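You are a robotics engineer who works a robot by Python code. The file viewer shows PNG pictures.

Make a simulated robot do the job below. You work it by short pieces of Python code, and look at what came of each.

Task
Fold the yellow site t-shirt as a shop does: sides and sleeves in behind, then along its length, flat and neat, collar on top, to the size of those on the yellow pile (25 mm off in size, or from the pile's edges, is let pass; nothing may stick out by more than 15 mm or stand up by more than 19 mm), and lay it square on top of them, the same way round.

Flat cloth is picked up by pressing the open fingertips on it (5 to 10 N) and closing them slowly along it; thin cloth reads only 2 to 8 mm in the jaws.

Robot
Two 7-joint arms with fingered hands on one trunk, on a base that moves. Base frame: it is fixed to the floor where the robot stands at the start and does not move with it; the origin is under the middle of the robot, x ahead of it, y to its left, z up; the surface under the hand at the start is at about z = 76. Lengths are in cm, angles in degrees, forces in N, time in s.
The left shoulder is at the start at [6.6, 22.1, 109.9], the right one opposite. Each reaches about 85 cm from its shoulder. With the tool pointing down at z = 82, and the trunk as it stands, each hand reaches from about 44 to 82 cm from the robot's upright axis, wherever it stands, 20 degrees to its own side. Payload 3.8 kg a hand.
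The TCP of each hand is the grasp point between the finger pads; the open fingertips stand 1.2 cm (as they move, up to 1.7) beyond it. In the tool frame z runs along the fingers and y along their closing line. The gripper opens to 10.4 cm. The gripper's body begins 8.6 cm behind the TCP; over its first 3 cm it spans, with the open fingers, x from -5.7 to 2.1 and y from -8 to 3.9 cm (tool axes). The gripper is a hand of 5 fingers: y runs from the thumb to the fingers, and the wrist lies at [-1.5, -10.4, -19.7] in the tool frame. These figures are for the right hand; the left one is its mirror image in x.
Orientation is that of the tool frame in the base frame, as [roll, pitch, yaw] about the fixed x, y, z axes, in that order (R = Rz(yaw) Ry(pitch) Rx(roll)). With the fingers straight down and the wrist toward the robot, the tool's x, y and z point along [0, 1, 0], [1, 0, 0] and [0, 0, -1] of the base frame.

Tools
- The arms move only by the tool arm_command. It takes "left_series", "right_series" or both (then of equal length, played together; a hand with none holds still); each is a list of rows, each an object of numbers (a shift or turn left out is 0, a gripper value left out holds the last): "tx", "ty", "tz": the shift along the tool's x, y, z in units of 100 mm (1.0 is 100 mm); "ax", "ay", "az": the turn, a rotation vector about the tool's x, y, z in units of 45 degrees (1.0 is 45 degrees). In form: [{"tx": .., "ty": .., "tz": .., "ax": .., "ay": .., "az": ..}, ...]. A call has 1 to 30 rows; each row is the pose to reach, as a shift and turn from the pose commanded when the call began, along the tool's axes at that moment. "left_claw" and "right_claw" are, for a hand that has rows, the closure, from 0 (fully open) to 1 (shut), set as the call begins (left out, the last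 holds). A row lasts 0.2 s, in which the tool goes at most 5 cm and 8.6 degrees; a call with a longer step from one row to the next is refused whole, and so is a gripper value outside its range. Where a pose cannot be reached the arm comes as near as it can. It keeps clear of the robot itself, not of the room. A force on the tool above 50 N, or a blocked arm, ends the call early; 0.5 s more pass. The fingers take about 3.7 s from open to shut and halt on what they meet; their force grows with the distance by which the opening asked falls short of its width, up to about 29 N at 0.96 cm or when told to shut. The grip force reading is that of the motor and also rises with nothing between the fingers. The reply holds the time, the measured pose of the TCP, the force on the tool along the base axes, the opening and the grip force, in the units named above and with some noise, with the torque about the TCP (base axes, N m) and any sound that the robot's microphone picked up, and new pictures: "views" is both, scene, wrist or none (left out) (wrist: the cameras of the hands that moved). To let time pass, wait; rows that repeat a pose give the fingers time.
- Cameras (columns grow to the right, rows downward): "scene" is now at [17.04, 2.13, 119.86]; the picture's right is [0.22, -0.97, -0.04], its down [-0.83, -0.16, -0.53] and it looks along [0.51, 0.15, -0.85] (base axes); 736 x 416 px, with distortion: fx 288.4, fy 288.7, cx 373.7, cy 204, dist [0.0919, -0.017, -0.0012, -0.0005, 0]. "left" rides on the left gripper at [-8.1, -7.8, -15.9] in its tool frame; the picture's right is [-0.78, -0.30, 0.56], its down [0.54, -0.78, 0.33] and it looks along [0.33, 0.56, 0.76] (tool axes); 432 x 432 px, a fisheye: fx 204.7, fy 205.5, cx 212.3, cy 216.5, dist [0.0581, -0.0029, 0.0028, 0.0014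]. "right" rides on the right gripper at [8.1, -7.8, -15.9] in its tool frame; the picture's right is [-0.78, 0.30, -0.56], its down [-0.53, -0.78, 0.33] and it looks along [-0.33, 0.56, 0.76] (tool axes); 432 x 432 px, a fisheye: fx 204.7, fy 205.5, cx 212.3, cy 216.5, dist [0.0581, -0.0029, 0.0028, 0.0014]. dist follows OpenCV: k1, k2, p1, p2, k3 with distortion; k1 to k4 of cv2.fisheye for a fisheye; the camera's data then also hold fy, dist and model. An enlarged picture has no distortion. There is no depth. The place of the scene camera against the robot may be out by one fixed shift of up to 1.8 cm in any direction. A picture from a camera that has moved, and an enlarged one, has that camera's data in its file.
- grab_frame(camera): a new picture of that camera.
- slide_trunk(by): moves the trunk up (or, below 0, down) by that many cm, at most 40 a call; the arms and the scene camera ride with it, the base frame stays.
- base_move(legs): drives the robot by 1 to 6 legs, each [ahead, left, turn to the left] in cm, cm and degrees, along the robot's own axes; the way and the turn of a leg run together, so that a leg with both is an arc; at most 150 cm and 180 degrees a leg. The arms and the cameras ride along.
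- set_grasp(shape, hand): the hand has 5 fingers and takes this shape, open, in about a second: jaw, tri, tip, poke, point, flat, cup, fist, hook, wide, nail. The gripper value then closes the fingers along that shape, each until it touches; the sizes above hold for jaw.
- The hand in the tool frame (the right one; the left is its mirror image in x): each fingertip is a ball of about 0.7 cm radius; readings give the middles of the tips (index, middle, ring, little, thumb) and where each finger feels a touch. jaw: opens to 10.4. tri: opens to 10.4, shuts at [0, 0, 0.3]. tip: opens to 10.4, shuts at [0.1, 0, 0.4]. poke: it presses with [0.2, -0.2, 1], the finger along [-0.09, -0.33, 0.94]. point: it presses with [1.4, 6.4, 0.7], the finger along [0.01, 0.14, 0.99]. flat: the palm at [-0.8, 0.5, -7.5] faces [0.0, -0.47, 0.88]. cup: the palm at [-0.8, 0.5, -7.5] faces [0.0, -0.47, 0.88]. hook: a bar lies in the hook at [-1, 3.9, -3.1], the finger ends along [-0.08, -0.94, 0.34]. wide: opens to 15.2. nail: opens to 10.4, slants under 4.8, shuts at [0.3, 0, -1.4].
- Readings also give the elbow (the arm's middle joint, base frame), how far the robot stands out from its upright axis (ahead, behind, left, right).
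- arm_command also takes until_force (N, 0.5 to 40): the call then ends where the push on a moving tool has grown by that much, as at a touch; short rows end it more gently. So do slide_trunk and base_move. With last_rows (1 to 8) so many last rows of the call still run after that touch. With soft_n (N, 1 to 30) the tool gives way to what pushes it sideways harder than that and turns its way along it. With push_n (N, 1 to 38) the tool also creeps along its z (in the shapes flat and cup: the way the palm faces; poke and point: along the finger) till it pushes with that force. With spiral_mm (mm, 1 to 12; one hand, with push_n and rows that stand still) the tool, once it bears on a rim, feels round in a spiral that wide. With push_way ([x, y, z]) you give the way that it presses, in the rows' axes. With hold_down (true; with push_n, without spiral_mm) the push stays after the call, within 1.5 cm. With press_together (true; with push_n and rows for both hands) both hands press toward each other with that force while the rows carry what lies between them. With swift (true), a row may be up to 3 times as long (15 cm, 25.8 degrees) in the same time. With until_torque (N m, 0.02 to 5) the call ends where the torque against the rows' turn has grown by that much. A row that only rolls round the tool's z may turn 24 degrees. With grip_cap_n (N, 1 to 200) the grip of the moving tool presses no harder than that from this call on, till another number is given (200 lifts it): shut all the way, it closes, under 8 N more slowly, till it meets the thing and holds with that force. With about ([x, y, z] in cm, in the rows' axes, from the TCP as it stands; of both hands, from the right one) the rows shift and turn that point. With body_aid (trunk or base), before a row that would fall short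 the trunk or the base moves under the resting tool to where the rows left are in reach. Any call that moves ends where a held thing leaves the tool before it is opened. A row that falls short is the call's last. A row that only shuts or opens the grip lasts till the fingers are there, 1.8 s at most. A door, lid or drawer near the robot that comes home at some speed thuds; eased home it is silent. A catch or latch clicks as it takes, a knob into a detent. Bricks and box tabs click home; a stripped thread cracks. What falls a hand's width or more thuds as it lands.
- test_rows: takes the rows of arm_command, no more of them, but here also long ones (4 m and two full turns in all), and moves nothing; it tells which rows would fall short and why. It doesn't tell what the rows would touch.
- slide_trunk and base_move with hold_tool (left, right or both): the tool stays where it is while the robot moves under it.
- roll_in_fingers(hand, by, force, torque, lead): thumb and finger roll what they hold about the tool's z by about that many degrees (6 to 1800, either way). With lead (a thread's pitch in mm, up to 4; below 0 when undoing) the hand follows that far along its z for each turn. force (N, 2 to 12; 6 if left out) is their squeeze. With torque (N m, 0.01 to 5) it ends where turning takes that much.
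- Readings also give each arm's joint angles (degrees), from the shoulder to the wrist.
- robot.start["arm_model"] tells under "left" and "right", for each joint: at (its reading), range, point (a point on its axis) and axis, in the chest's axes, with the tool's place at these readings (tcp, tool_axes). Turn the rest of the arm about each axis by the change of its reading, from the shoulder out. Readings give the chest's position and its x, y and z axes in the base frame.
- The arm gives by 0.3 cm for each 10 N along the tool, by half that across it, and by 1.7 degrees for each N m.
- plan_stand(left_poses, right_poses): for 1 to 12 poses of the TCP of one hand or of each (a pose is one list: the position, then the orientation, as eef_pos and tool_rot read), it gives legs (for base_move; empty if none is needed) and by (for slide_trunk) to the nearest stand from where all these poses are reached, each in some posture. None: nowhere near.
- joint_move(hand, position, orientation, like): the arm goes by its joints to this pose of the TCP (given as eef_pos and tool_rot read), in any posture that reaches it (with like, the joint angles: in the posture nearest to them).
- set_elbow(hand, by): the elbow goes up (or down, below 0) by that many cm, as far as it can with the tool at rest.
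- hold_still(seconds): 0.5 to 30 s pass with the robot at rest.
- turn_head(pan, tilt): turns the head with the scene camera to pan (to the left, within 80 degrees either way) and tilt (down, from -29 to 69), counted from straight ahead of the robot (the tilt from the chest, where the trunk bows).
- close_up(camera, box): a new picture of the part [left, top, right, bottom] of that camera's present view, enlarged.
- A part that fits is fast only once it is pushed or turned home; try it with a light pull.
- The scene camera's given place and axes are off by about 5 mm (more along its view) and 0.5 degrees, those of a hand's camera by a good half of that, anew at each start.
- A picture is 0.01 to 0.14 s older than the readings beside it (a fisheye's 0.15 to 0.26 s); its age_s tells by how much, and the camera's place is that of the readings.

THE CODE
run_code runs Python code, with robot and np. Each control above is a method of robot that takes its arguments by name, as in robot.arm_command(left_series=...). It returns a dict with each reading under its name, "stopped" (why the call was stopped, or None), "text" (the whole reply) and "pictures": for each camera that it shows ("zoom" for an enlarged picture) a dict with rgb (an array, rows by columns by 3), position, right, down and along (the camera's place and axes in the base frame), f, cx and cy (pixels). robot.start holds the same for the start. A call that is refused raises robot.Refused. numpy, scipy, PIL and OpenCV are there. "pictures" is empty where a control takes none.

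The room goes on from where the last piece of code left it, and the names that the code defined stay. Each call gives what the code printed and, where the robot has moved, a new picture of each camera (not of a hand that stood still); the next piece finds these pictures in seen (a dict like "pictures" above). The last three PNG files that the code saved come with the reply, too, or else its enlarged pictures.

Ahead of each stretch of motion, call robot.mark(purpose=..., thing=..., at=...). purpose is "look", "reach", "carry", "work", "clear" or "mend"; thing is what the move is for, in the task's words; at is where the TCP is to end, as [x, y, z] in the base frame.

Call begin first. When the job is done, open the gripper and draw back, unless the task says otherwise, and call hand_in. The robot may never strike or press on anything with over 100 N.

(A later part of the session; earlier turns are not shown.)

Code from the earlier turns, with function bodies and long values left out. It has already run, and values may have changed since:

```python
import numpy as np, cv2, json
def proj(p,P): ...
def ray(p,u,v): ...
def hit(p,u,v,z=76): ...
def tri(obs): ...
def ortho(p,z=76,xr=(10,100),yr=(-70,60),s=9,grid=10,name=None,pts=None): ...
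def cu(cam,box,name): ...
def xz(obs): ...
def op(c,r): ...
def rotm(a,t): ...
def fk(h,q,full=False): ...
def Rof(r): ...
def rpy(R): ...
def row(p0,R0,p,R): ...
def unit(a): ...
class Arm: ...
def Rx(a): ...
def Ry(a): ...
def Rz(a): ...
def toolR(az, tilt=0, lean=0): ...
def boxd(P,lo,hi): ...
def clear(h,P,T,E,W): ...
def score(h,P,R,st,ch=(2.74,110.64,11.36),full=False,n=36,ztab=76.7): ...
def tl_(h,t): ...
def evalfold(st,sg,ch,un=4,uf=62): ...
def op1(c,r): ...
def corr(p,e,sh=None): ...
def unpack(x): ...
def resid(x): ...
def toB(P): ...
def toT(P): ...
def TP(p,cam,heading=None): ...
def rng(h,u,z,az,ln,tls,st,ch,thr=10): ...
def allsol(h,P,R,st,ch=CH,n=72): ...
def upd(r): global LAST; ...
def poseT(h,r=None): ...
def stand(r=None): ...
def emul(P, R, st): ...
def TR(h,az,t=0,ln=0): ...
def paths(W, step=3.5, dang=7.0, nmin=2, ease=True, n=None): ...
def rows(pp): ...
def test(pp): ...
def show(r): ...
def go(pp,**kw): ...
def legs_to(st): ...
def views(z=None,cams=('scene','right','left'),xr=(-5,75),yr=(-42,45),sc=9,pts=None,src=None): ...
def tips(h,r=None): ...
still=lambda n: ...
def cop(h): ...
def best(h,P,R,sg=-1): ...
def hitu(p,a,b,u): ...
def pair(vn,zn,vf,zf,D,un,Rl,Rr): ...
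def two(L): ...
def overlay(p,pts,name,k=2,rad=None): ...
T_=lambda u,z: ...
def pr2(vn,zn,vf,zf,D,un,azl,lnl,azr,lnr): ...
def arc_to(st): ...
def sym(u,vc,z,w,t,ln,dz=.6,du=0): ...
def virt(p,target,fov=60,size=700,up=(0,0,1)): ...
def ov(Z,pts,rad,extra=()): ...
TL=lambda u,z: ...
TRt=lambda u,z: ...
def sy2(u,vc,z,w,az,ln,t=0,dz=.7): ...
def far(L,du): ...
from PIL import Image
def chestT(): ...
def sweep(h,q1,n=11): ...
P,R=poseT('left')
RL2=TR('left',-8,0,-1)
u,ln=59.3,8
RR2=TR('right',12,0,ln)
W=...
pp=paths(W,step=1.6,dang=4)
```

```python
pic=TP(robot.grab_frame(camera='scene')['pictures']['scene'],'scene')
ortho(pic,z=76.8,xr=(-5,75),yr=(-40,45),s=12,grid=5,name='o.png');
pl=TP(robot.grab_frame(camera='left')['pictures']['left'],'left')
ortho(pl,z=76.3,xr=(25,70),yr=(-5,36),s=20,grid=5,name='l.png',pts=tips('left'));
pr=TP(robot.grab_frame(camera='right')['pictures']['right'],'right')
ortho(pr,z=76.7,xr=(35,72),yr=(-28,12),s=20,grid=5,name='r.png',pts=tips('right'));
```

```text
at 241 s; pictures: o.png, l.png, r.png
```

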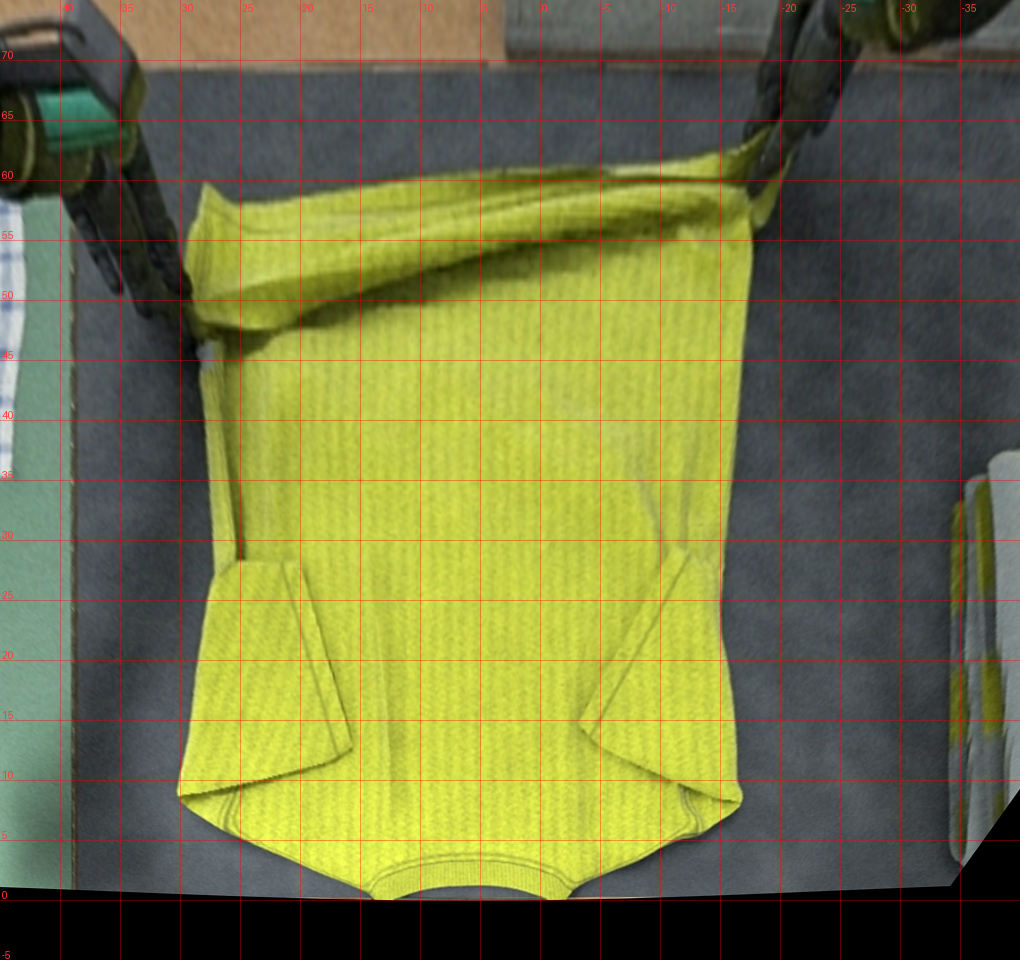

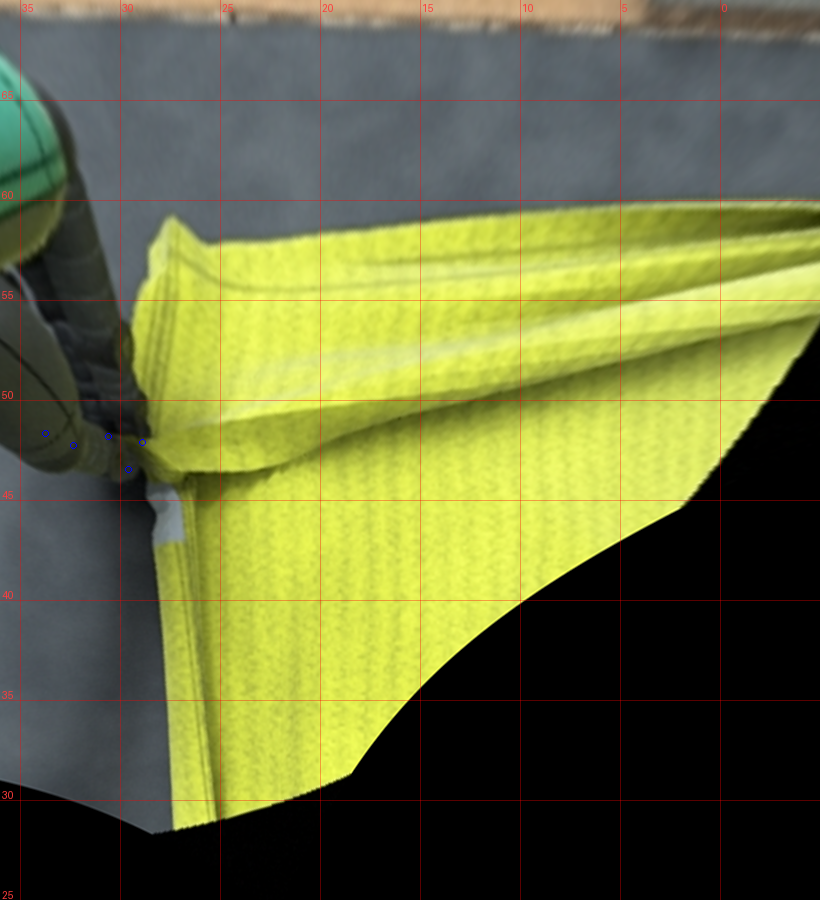

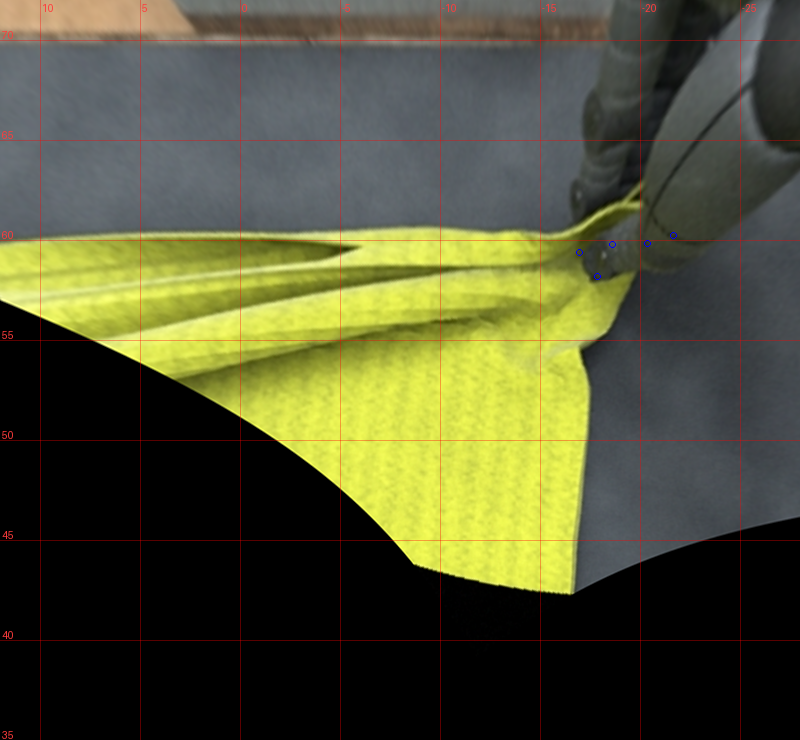

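```python
PL,RL=poseT('left'); PR,RR=poseT('right')
robot.mark(purpose='clear',thing='yellow t-shirt hem',at=toB(np.array([50,-15,92])).tolist())
pp={'left':[(PL+[0.25*i,0.05*i,0.06*i],RL) for i in range(1,7)],'right':[(PR+[0.08*i,0,0.03*i],RR) for i in range(1,7)]}
assert 'every row' in test(pp); go(pp,left_claw=0.6,right_claw=0.6)
W={'left':[(PL+[1.5,1,5],RL),((44,27,90),TR('left',-12,0,3))],'right':[(PR+[0.2,-0.5,5],TR('right',12,0,14)),((50,-16,91),TR('right',12,0,8))]}
pp=paths(W,step=3); print(test(pp)); assert 'every row' in test(pp); go(pp)
cu('scene',[230,60,520,224],'b.png');
```

```text
t 242.3 stopped: None stand [-19.5   6.6   0.1] chest 110.67
  left [48.96 29.87 78.04] z-axis [-0.01 -0.   -1.  ] F [ 0.2 -0.2 -0.1] gap 4.22 grip 0.1 q [ 58.  28. -34.  70.  38. -66.  11.]
  right [ 59.8  -17.66  78.53] z-axis [ 0.14  0.03 -0.99] F [-0.2  0.1 -0.1] gap 4.1 grip 0.1 q [ 87.  12. -71.  11.  88. -36. -22.]
   left joints allow a turn about the tool's z of : [50.0, -90.0]
   right joints allow a turn about the tool's z of : [0.0, 0.0]
every row is in reach
t 244.4 stopped: None stand [-19.5   6.6   0.1] chest 110.73
  left [44.04 26.95 89.97] z-axis [ 0.05 -0.   -1.  ] F [ 0.8 -0.1  0.2] gap 4.22 grip 0.0 q [ 60.  35. -32.  94.  42. -80.  18.]
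  right [ 50.05 -15.95  91.  ] z-axis [ 0.14  0.03 -0.99] F [-0.1 -0.   0.6] gap 4.1 grip 0.0 q [ 93.  48. -79.  81.  65. -52.  26.]
   left joints allow a turn about the tool's z of : [90.0, -130.0]
   right joints allow a turn about the tool's z of : [110.0, -70.0]
at 244 s; pictures: scene, right, left, b.png
```

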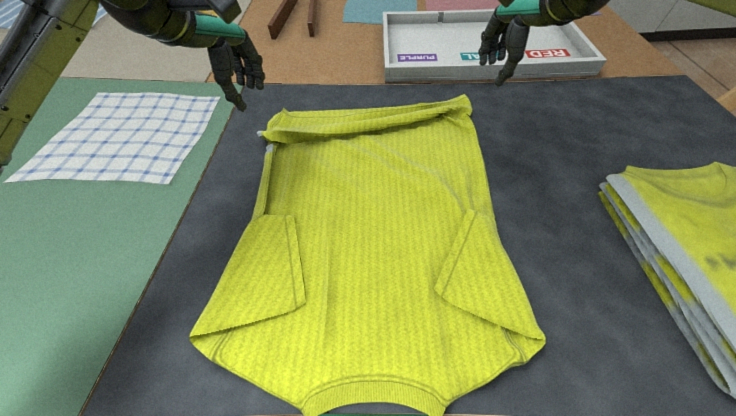

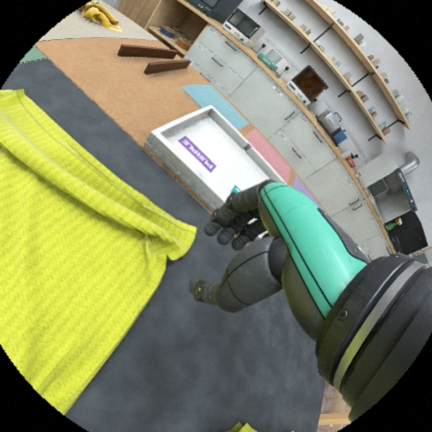

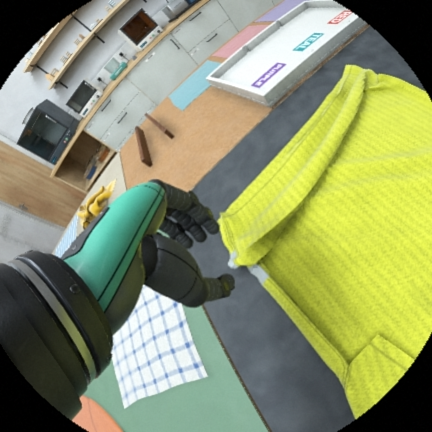

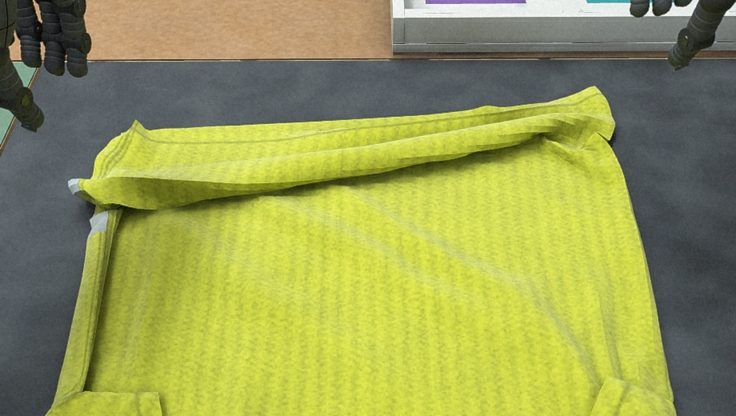

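```python
st=(-41,5.7,0)
for az,ln in((23,1),(35,1),(45,1),(45,-15),(23,-15),(23,15),(60,1)):
    print(az,ln,[round(float(score('left',np.array([u,5.7+14.5,z]),TR('left',-az,0,ln),st))) for u,z in((5,82),(5,77),(-2,77.5),(-2,84))])
print(best('left',np.array([-2,20.2,77.5]),TR('left',-23,0,1)))
print(best('left',np.array([-2,20.2,77.5]),TR('left',-40,0,1)))
# emulate path: first back the base with the hands riding, then come down
print(poseT('left')[0]+[st[0]-stand()[0],0,0],poseT('right')[0]+[st[0]-stand()[0],0,0])
```

```text
23 1 [13, 17, 3, -2]
35 1 [16, 19, 5, 0]
45 1 [19, 22, 8, 3]
45 -15 [27, 30, 14, 11]
23 -15 [24, 26, 12, 8]
23 15 [7, 12, 0, -50]
60 1 [24, 28, 13, 8]
[-56. 117.  36. 141.  26. -47.  82.] E[-20.  53. 113.] mg 3 cl 12.6
[-59. 110.  41. 138.  40. -35.  50.] E[-23.  55. 112.] mg 6 cl 11.8
[22.51928763 26.95163938 89.97      ] [ 28.52617481 -15.95078603  91.        ]
at 244 s; pictures: none, as the robot has not moved
```

```python
robot.mark(purpose='reach',thing='shoulders of the yellow t-shirt',at=toB(np.array([5,20,77.5])).tolist())
r=upd(robot.base_move(legs=arc_to((-42,5.7,0)))); show(r)
RLs=TR('left',-33,0,0); RRs=TR('right',33,0,0)
pp=paths({'left':[((4.8,19.8,81),RLs)],'right':[((4.8,-8.6,81.5),RRs)]},step=4); print(test(pp)); assert 'every row' in test(pp)
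go(pp,left_claw=0.6,right_claw=0.6)
for h,yr,z in(('left',(8,34),76.1),('right',(-22,4),76.6)):
    p=TP(robot.grab_frame(camera=h)['pictures'][h],h); ortho(p,z=z,xr=(-4,20),yr=yr,s=30,grid=2,name=h+'.png',pts=tips(h))
```

```text
t 246.4 stopped: None stand [-42.2   6.1   0.6] chest 110.73
  left [21.7  26.15 90.08] z-axis [ 0.05 -0.   -1.  ] F [ 0.5 -0.1  0. ] gap 4.22 grip 0.1 q [ 60.  35. -32.  94.  42. -80.  18.]
  right [ 27.79 -16.79  91.1 ] z-axis [ 0.14  0.03 -0.99] F [-0.3 -0.2  0.3] gap 4.1 grip 0.2 q [ 93.  48. -79.  81.  65. -52.  26.]
every row is in reach
t 249.1 stopped: None stand [-42.2   6.1   0.6] chest 110.64
  left [ 4.9  19.82 80.92] z-axis [ 0. -0. -1.] F [ 0.8 -0.1 -0.1] gap 4.22 grip 0.1 q [ 33.  48. -31. 125.  46. -73.  15.]
  right [ 4.89 -8.58 81.43] z-axis [-0.  0. -1.] F [-0.2 -0.   0.2] gap 4.1 grip 0.0 q [ 81.  67. -85. 126.  56. -52.  35.]
   left joints allow a turn about the tool's z of : [200.0, -70.0]
   right joints allow a turn about the tool's z of : [130.0, -200.0]
at 249 s; pictures: scene, right, left, left.png, right.png
```

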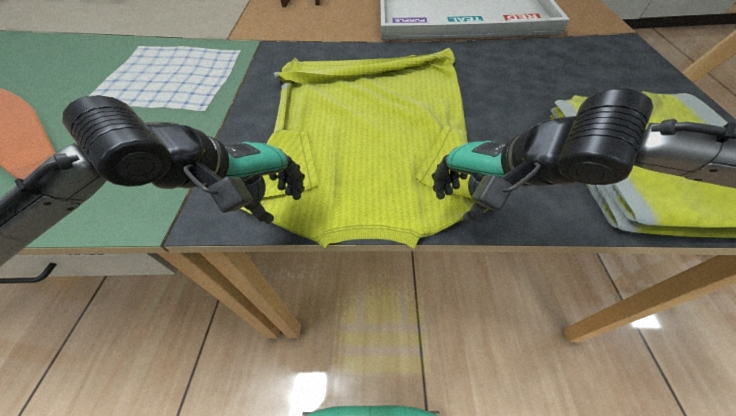

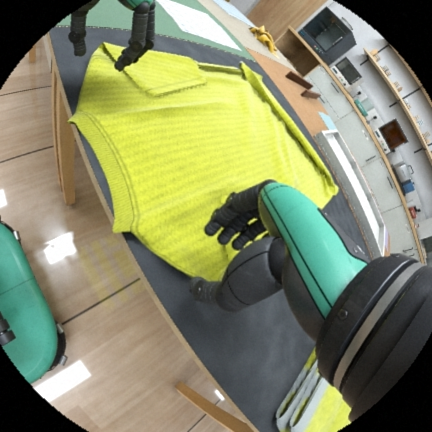

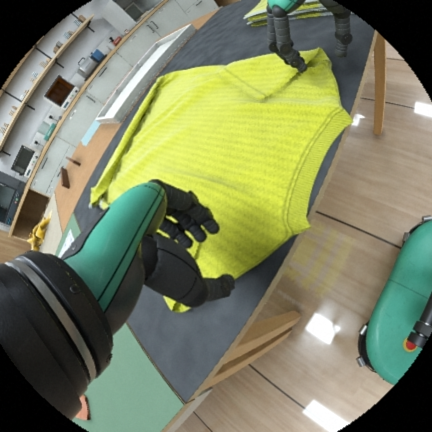

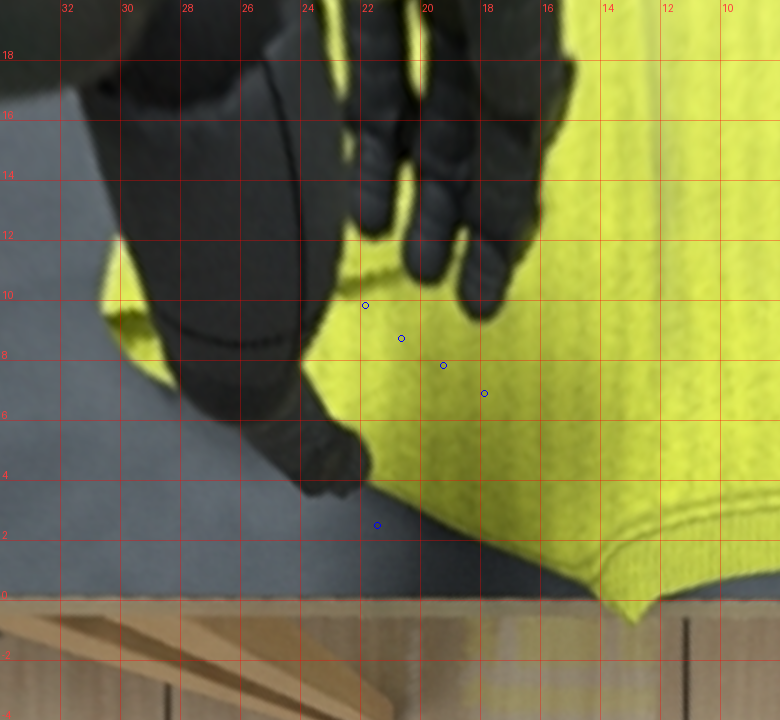

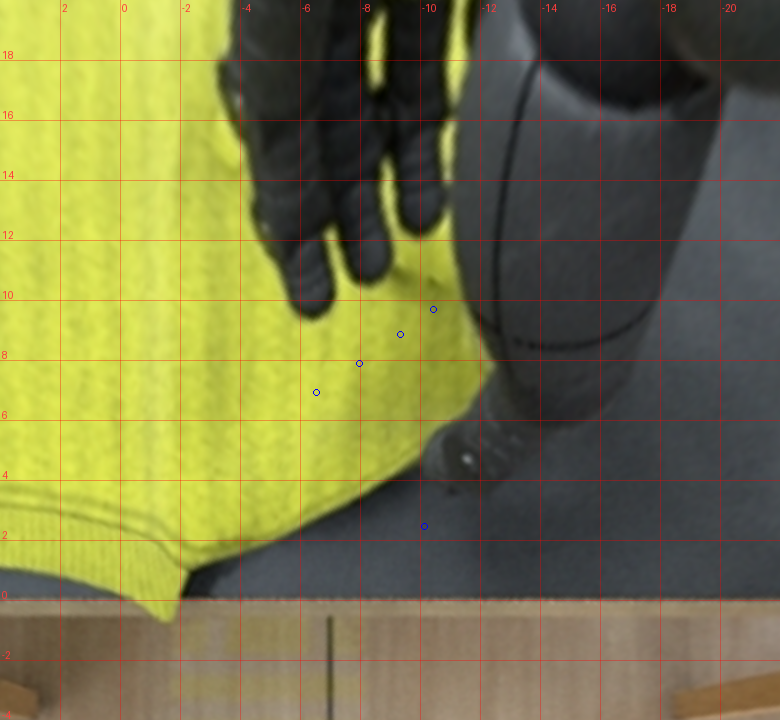

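```python
RLs=TR('left',-33,0,1.5); RRs=TR('right',33,0,1.5)
PL=np.array([4.8,19.8,77.6]); PR=np.array([5.1,-7.9,78.2])
pp=paths({'left':[(PL,RLs)],'right':[(PR,RRs)]},step=1.5); assert 'every row' in test(pp); go(pp)
r=go({'left':[(PL,RLs)]*6,'right':[(PR,RRs)]*6},push_n=5); print(cop('left'),cop('right'))
```

```text
t 250.4 stopped: None stand [-42.2   6.1   0.6] chest 110.64
  left [ 4.78 19.85 77.56] z-axis [ 0.02 -0.02 -1.  ] F [ 0.3 -0.2 -0.1] gap 4.22 grip 0.1 q [ 28.  49. -32. 124.  43. -66.  14.]
  right [ 5.17 -7.91 78.19] z-axis [ 0.03  0.01 -1.  ] F [ 0.  -0.1  0.6] gap 4.1 grip 0.0 q [ 77.  66. -86. 124.  48. -48.  38.]
   left joints allow a turn about the tool's z of : [200.0, -80.0]
   right joints allow a turn about the tool's z of : [130.0, -200.0]
t 251.8 stopped: None stand [-42.2   6.1   0.6] chest 110.68
  left [ 4.82 19.73 76.99] z-axis [ 0.02 -0.02 -1.  ] F [0.6 0.5 6.4] gap 4.25 grip 0.2 q [ 28.  49. -33. 123.  43. -65.  14.]
  right [ 5.09 -7.91 77.54] z-axis [ 0.03  0.01 -1.  ] F [-0.2 -0.8  4.7] gap 4.11 grip 0.0 q [ 76.  65. -86. 124.  47. -47.  38.]
   left_mean force : [0.59, 0.07, 2.87]
   left_touch : [None, None, None, None, [-0.44, -3.33, 1.24]]
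   right_mean force : [-0.05, -0.16, 1.81]
   right_touch : [None, None, None, None, [0.42, -3.26, 1.27]]
   left joints allow a turn about the tool's z of : [200.0, -100.0]
   right joints allow a turn about the tool's z of : [130.0, -200.0]
[-2.3  0.6] [1.1 1.6]
at 252 s; pictures: scene, right, left
```

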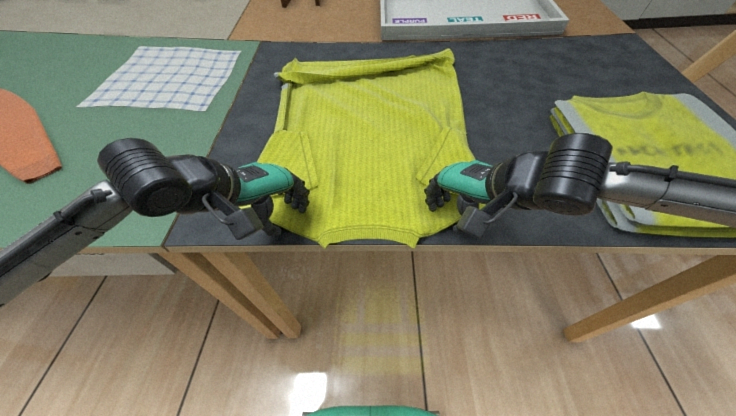

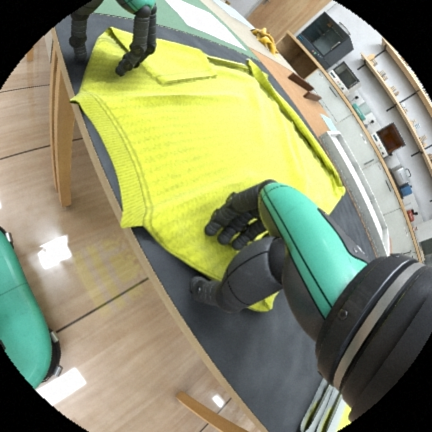

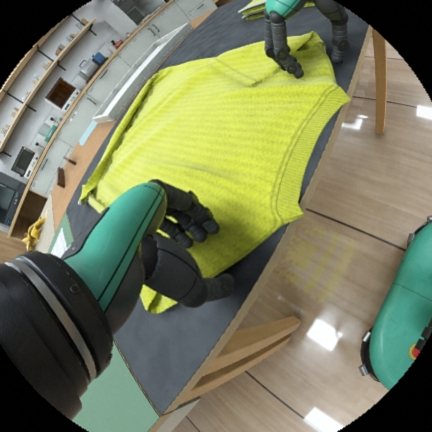

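```python
RLs=TR('left',-33,0,0.0)
PL[2]=77.0; PR[2]=77.55
r=go({'left':[(PL,RLs)]*14,'right':[(PR,RRs)]*14},push_n=5,left_claw=1,right_claw=1,grip_cap_n=6); print(cop('left'),cop('right'))
def wz(box={'left':[130,160,290,320],'right':[135,160,295,320]},name='w.png',hs=('left','right')):
    ims=[robot.close_up(camera=h,box=box[h])['pictures']['zoom']['rgb'] for h in hs]
    Image.fromarray(np.hstack(ims)).resize((700*len(hs),700),Image.LANCZOS).save(name)
wz()
```

```text
t 254.9 stopped: None stand [-42.2   6.1   0.6] chest 110.64
  left [ 4.92 19.74 77.11] z-axis [ 0.  0. -1.] F [ 1.9 -2.1  4.4] gap 0.0 grip 6.6 q [ 29.  48. -33. 122.  43. -68.  14.]
  right [ 5.14 -7.83 77.63] z-axis [ 0.02  0.02 -1.  ] F [1.4 1.4 4.1] gap 0.0 grip 6.2 q [ 76.  65. -86. 124.  47. -47.  38.]
   left_mean force : [2.46, -1.98, 5.2]
   right_mean force : [2.06, 0.98, 5.15]
   left joints allow a turn about the tool's z of : [200.0, -80.0]
   right joints allow a turn about the tool's z of : [130.0, -200.0]
[-0.3  0.4] [1.1 0.9]
at 255 s; pictures: scene, right, left, w.png
```

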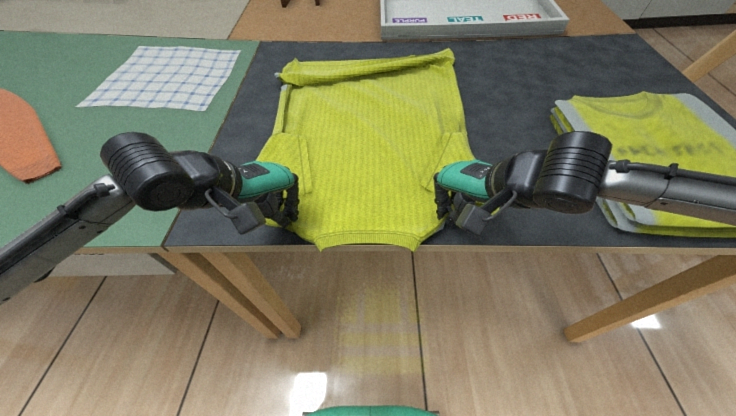

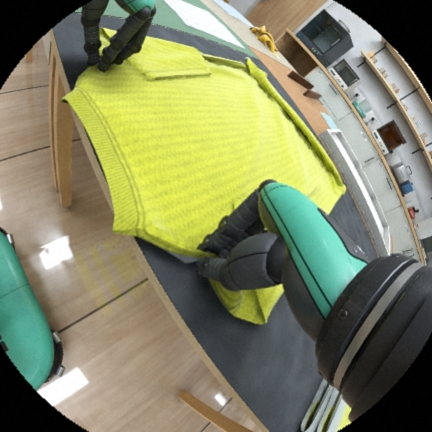

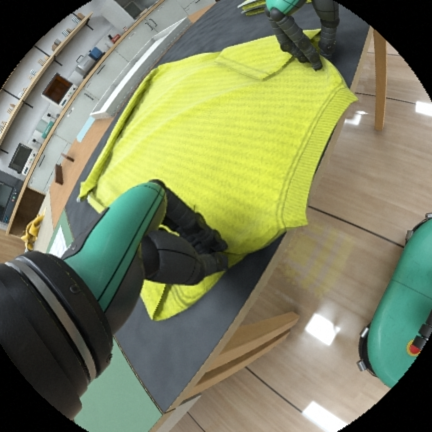

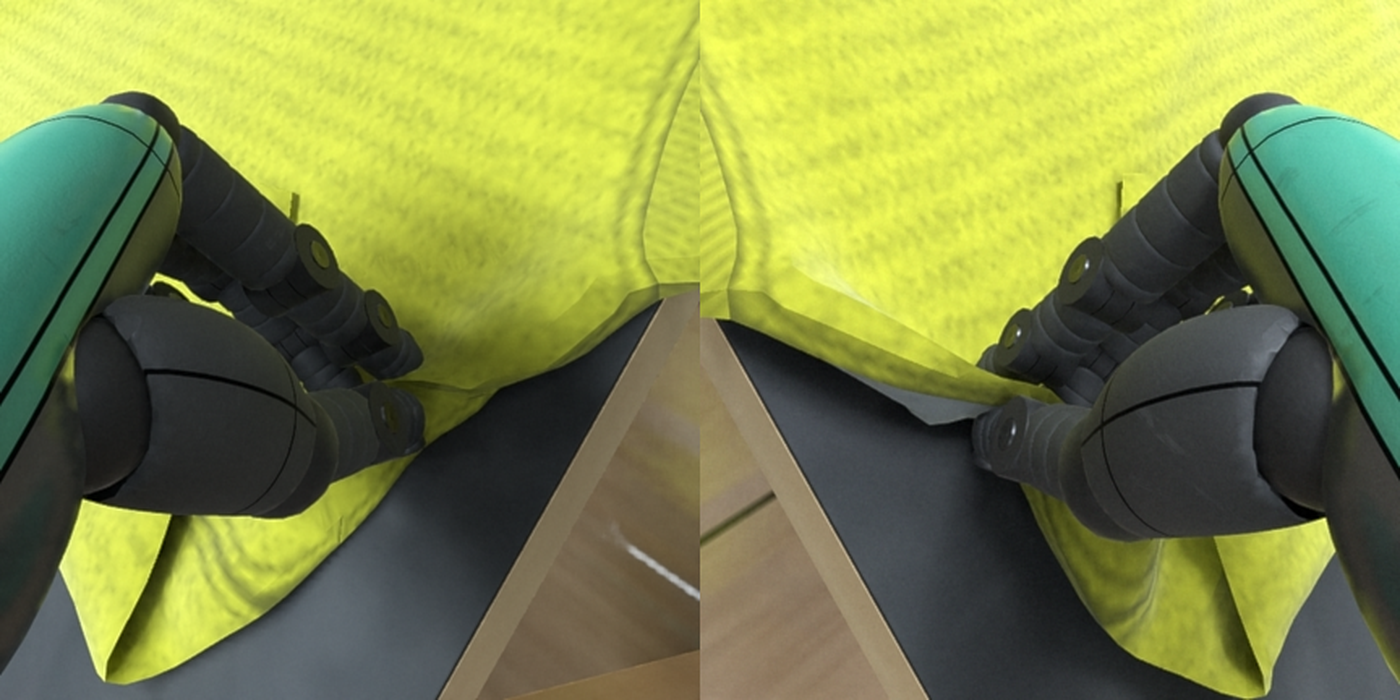

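```python
robot.mark(purpose='mend',thing='yellow t-shirt, drawn toward the front edge',at=toB(np.array([0.3,20.4,77.8])).tolist())
W={'left':[((4.3,20.0,78.1),RLs),((0.3,20.4,78.0),RLs)],'right':[((4.6,-8.1,78.6),RRs),((0.5,-8.5,78.5),RRs)]}
pp=paths(W,step=1.0); print(test(pp)); assert 'every row' in test(pp); go(pp,grip_cap_n=8)
wz()
pic=TP(robot.grab_frame(camera='scene')['pictures']['scene'],'scene')
cu('scene',[230,30,520,194],'b.png');
```

```text
every row is in reach
t 256.9 stopped: None stand [-42.2   6.1   0.6] chest 110.64
  left [ 0.19 20.45 77.73] z-axis [-0.  0. -1.] F [ 1.4 -1.3  0.1] gap 0.0 grip 8.1 q [ 21.  55. -29. 132.  42. -66.  18.]
  right [ 0.46 -8.54 78.27] z-axis [ 0.01  0.01 -1.  ] F [0.9 1.1 0.2] gap 0.0 grip 7.9 q [ 74.  72. -86. 133.  44. -48.  41.]
   left joints allow a turn about the tool's z of : [210.0, -70.0]
   right joints allow a turn about the tool's z of : [120.0, -210.0]
at 257 s; pictures: scene, right, left, w.png, b.png
```

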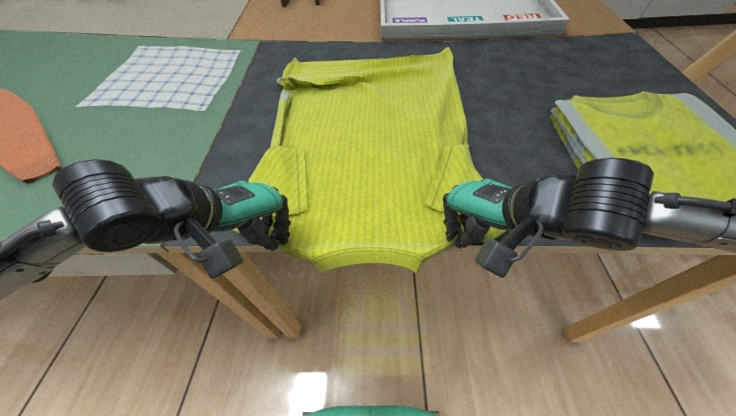

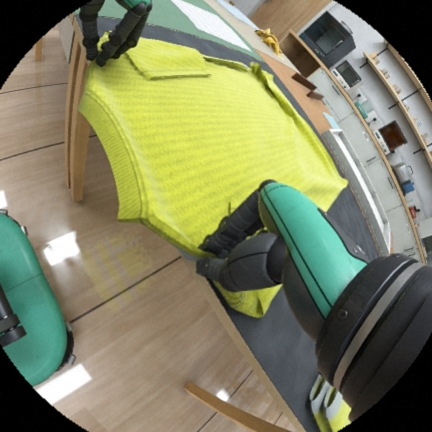

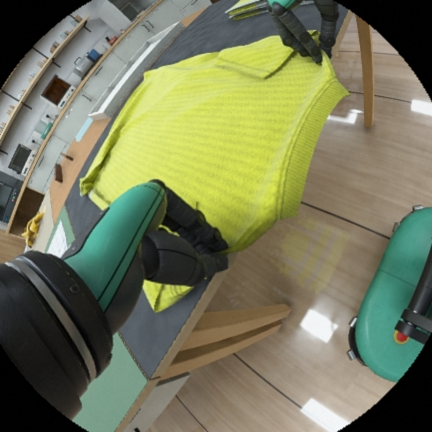

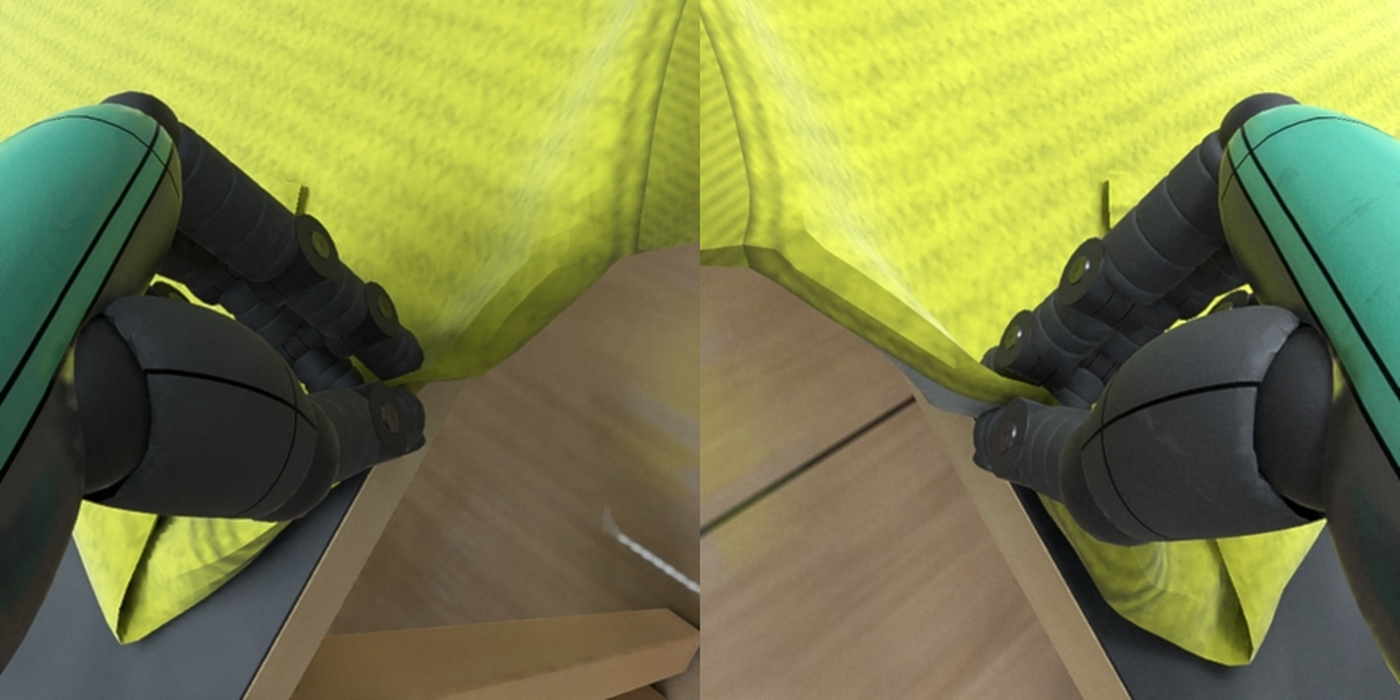

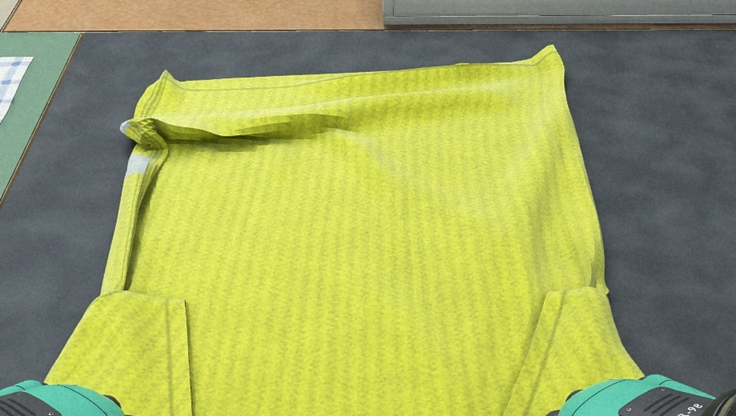

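```python
ortho(pic,z=76.8,xr=(-10,72),yr=(-40,45),s=12,grid=5,name='o.png');
for h,yr,z in(('left',(-10,36),76.2),('right',(-24,22),76.7)):
    p=TP(robot.grab_frame(camera=h)['pictures'][h],h); ortho(p,z=z,xr=(-10,36),yr=yr,s=18,grid=5,name=h+'.png',pts=tips(h))
```

```text
at 257 s; pictures: o.png, left.png, right.png
```

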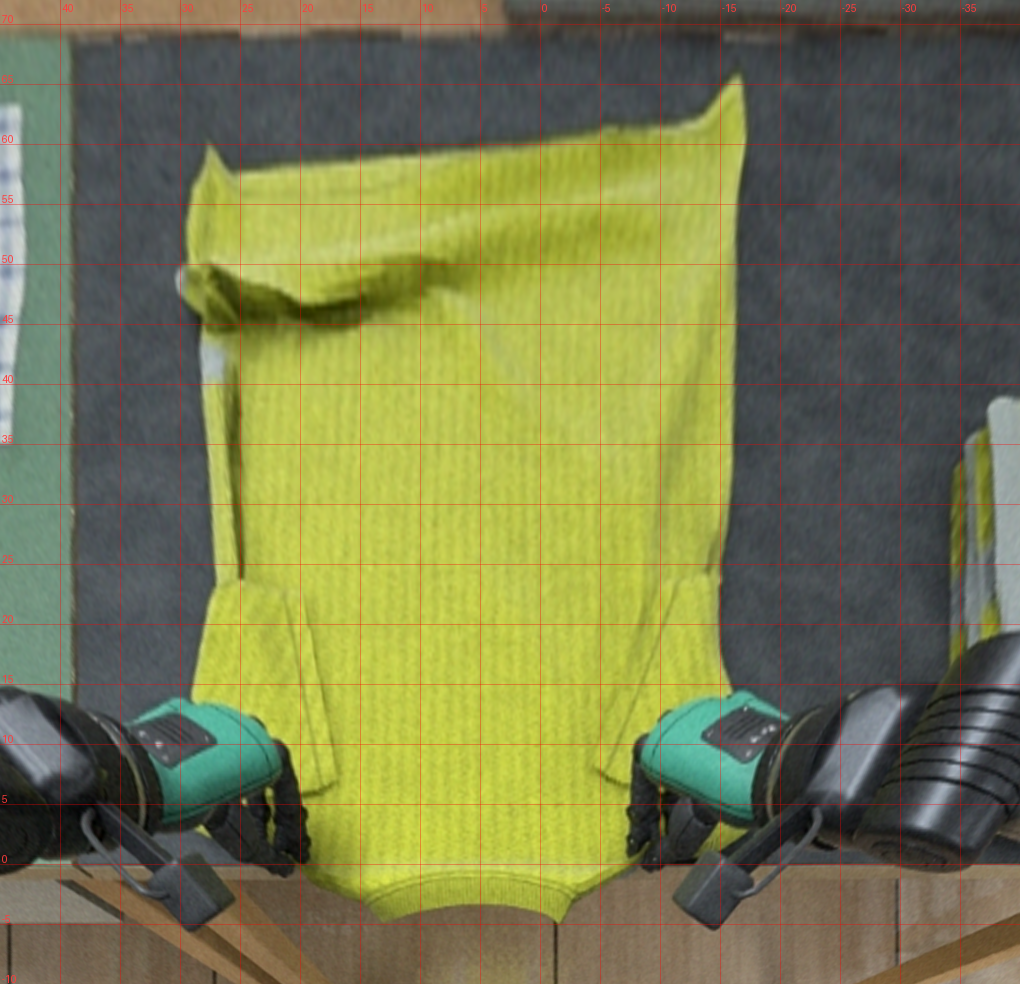

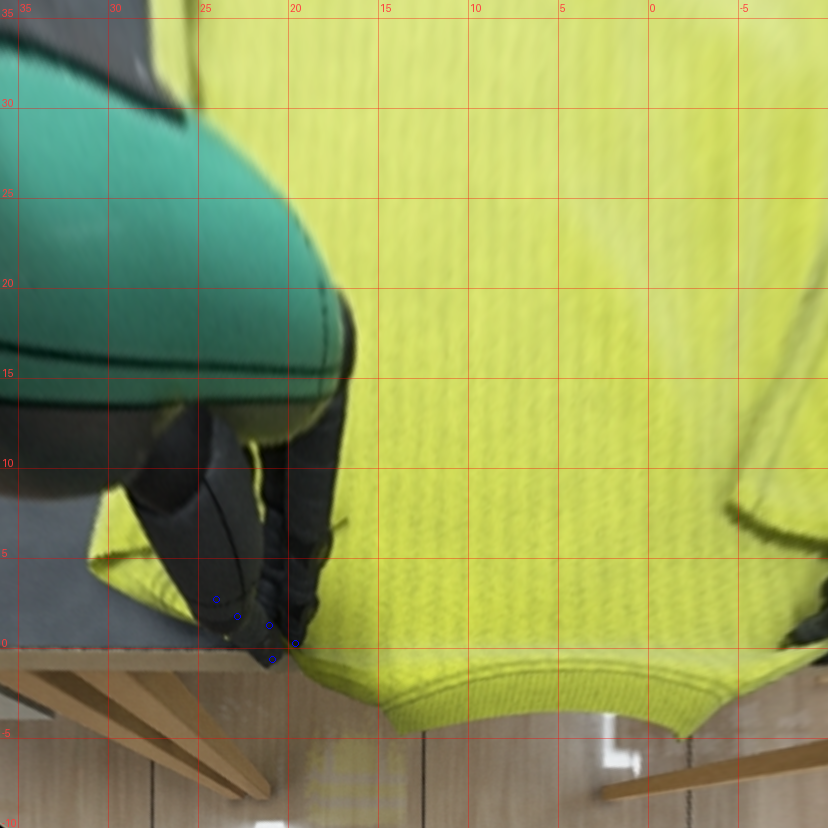

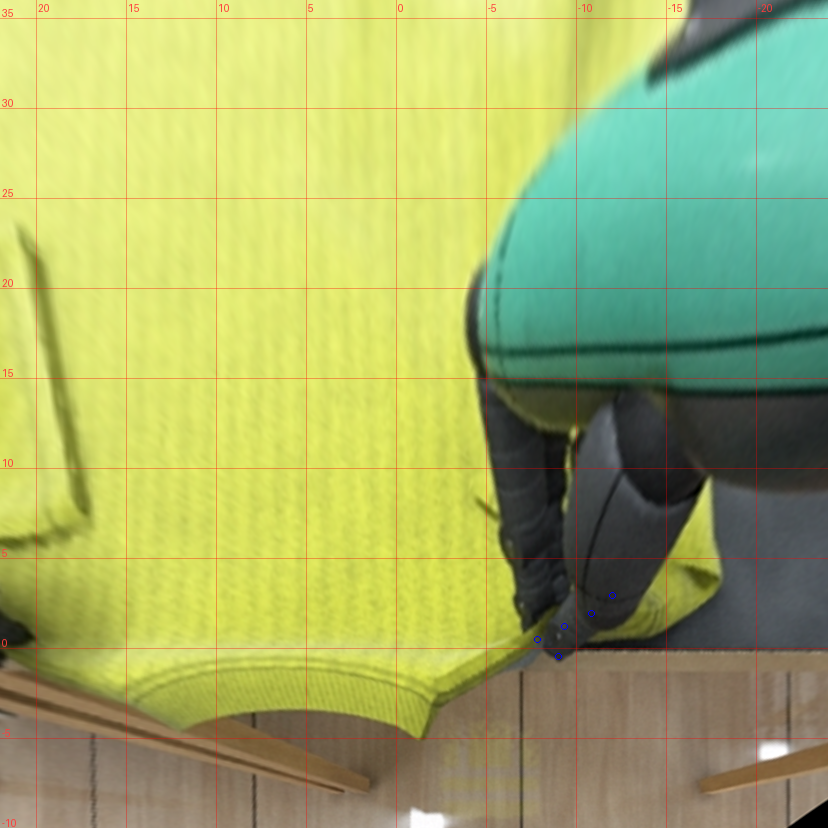

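```python
W={'left':[((-1.8,20.4,77.6),RLs)],'right':[((-1.6,-8.5,78.1),RRs)]}
pp=paths(W,step=0.7); assert 'every row' in test(pp); go(pp)
PL,RL=poseT('left'); PR,RR=poseT('right')
robot.mark(purpose='clear',thing='shoulders of the yellow t-shirt',at=toB(np.array([8,21,82])).tolist())
pp={'left':[(PL+[0,0,0.15*i],RL) for i in range(1,6)],'right':[(PR+[0,0,0.15*i],RR) for i in range(1,6)]}
assert 'every row' in test(pp); go(pp,left_claw=0.62,right_claw=0.62)
RLt=TR('left',-33,0,0); RRt=TR('right',33,0,0)
W={'left':[(PL+[0.8,0.3,4],RL),((8,21,83),RLt)],'right':[(PR+[0.8,-0.3,4],RR),((8.5,-8.8,83.5),RRt)]}
pp=paths(W,step=2.5); print(test(pp)); assert 'every row' in test(pp); go(pp)
pic=TP(robot.grab_frame(camera='scene')['pictures']['scene'],'scene')
ortho(pic,z=76.8,xr=(-10,72),yr=(-40,45),s=12,grid=5,name='o.png');
for h,yr,z in(('left',(8,34),76.4),('right',(-22,4),77.0)):
    p=TP(robot.grab_frame(camera=h)['pictures'][h],h); ortho(p,z=z,xr=(-8,24),yr=yr,s=28,grid=2,name=h+'.png',pts=tips(h))
```

```text
t 258.6 stopped: None stand [-42.2   6.1   0.6] chest 110.64
  left [-1.84 20.41 77.64] z-axis [-0.  0. -1.] F [ 1.1 -1.3 -0.1] gap 0.0 grip 7.7 q [ 17.  58. -28. 136.  40. -65.  22.]
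  right [-1.56 -8.52 78.07] z-axis [ 0.02  0.01 -1.  ] F [1.  0.9 0.2] gap 0.0 grip 7.6 q [ 72.  74. -86. 137.  40. -49.  45.]
   left joints allow a turn about the tool's z of : [210.0, -70.0]
   right joints allow a turn about the tool's z of : [120.0, -220.0]
t 260.2 stopped: None stand [-42.2   6.1   0.6] chest 110.64
  left [-1.83 20.42 78.4 ] z-axis [-0.  0. -1.] F [ 0.4 -0.2 -0.1] gap 3.84 grip 0.1 q [ 18.  58. -28. 137.  42. -66.  22.]
  right [-1.59 -8.49 78.84] z-axis [ 0.02  0.01 -1.  ] F [-0.2 -0.2  0. ] gap 3.98 grip 0.0 q [ 72.  75. -85. 138.  41. -50.  45.]
   left joints allow a turn about the tool's z of : [210.0, -70.0]
   right joints allow a turn about the tool's z of : [120.0, -220.0]
every row is in reach
t 263.7 stopped: None stand [-42.2   6.1   0.6] chest 110.71
  left [ 7.96 20.96 83.02] z-axis [-0.  0. -1.] F [ 0.8 -0.2 -0.3] gap 3.84 grip 0.1 q [ 39.  47. -31. 119.  51. -75.  11.]
  right [ 8.46 -8.76 83.59] z-axis [ 0. -0. -1.] F [0.1 0.  0.4] gap 4.0 grip 0.1 q [ 83.  64. -81. 120.  62. -54.  29.]
   left joints allow a turn about the tool's z of : [190.0, -70.0]
   right joints allow a turn about the tool's z of : [140.0, -190.0]
at 264 s; pictures: scene, right, left, o.png, left.png, right.png
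```

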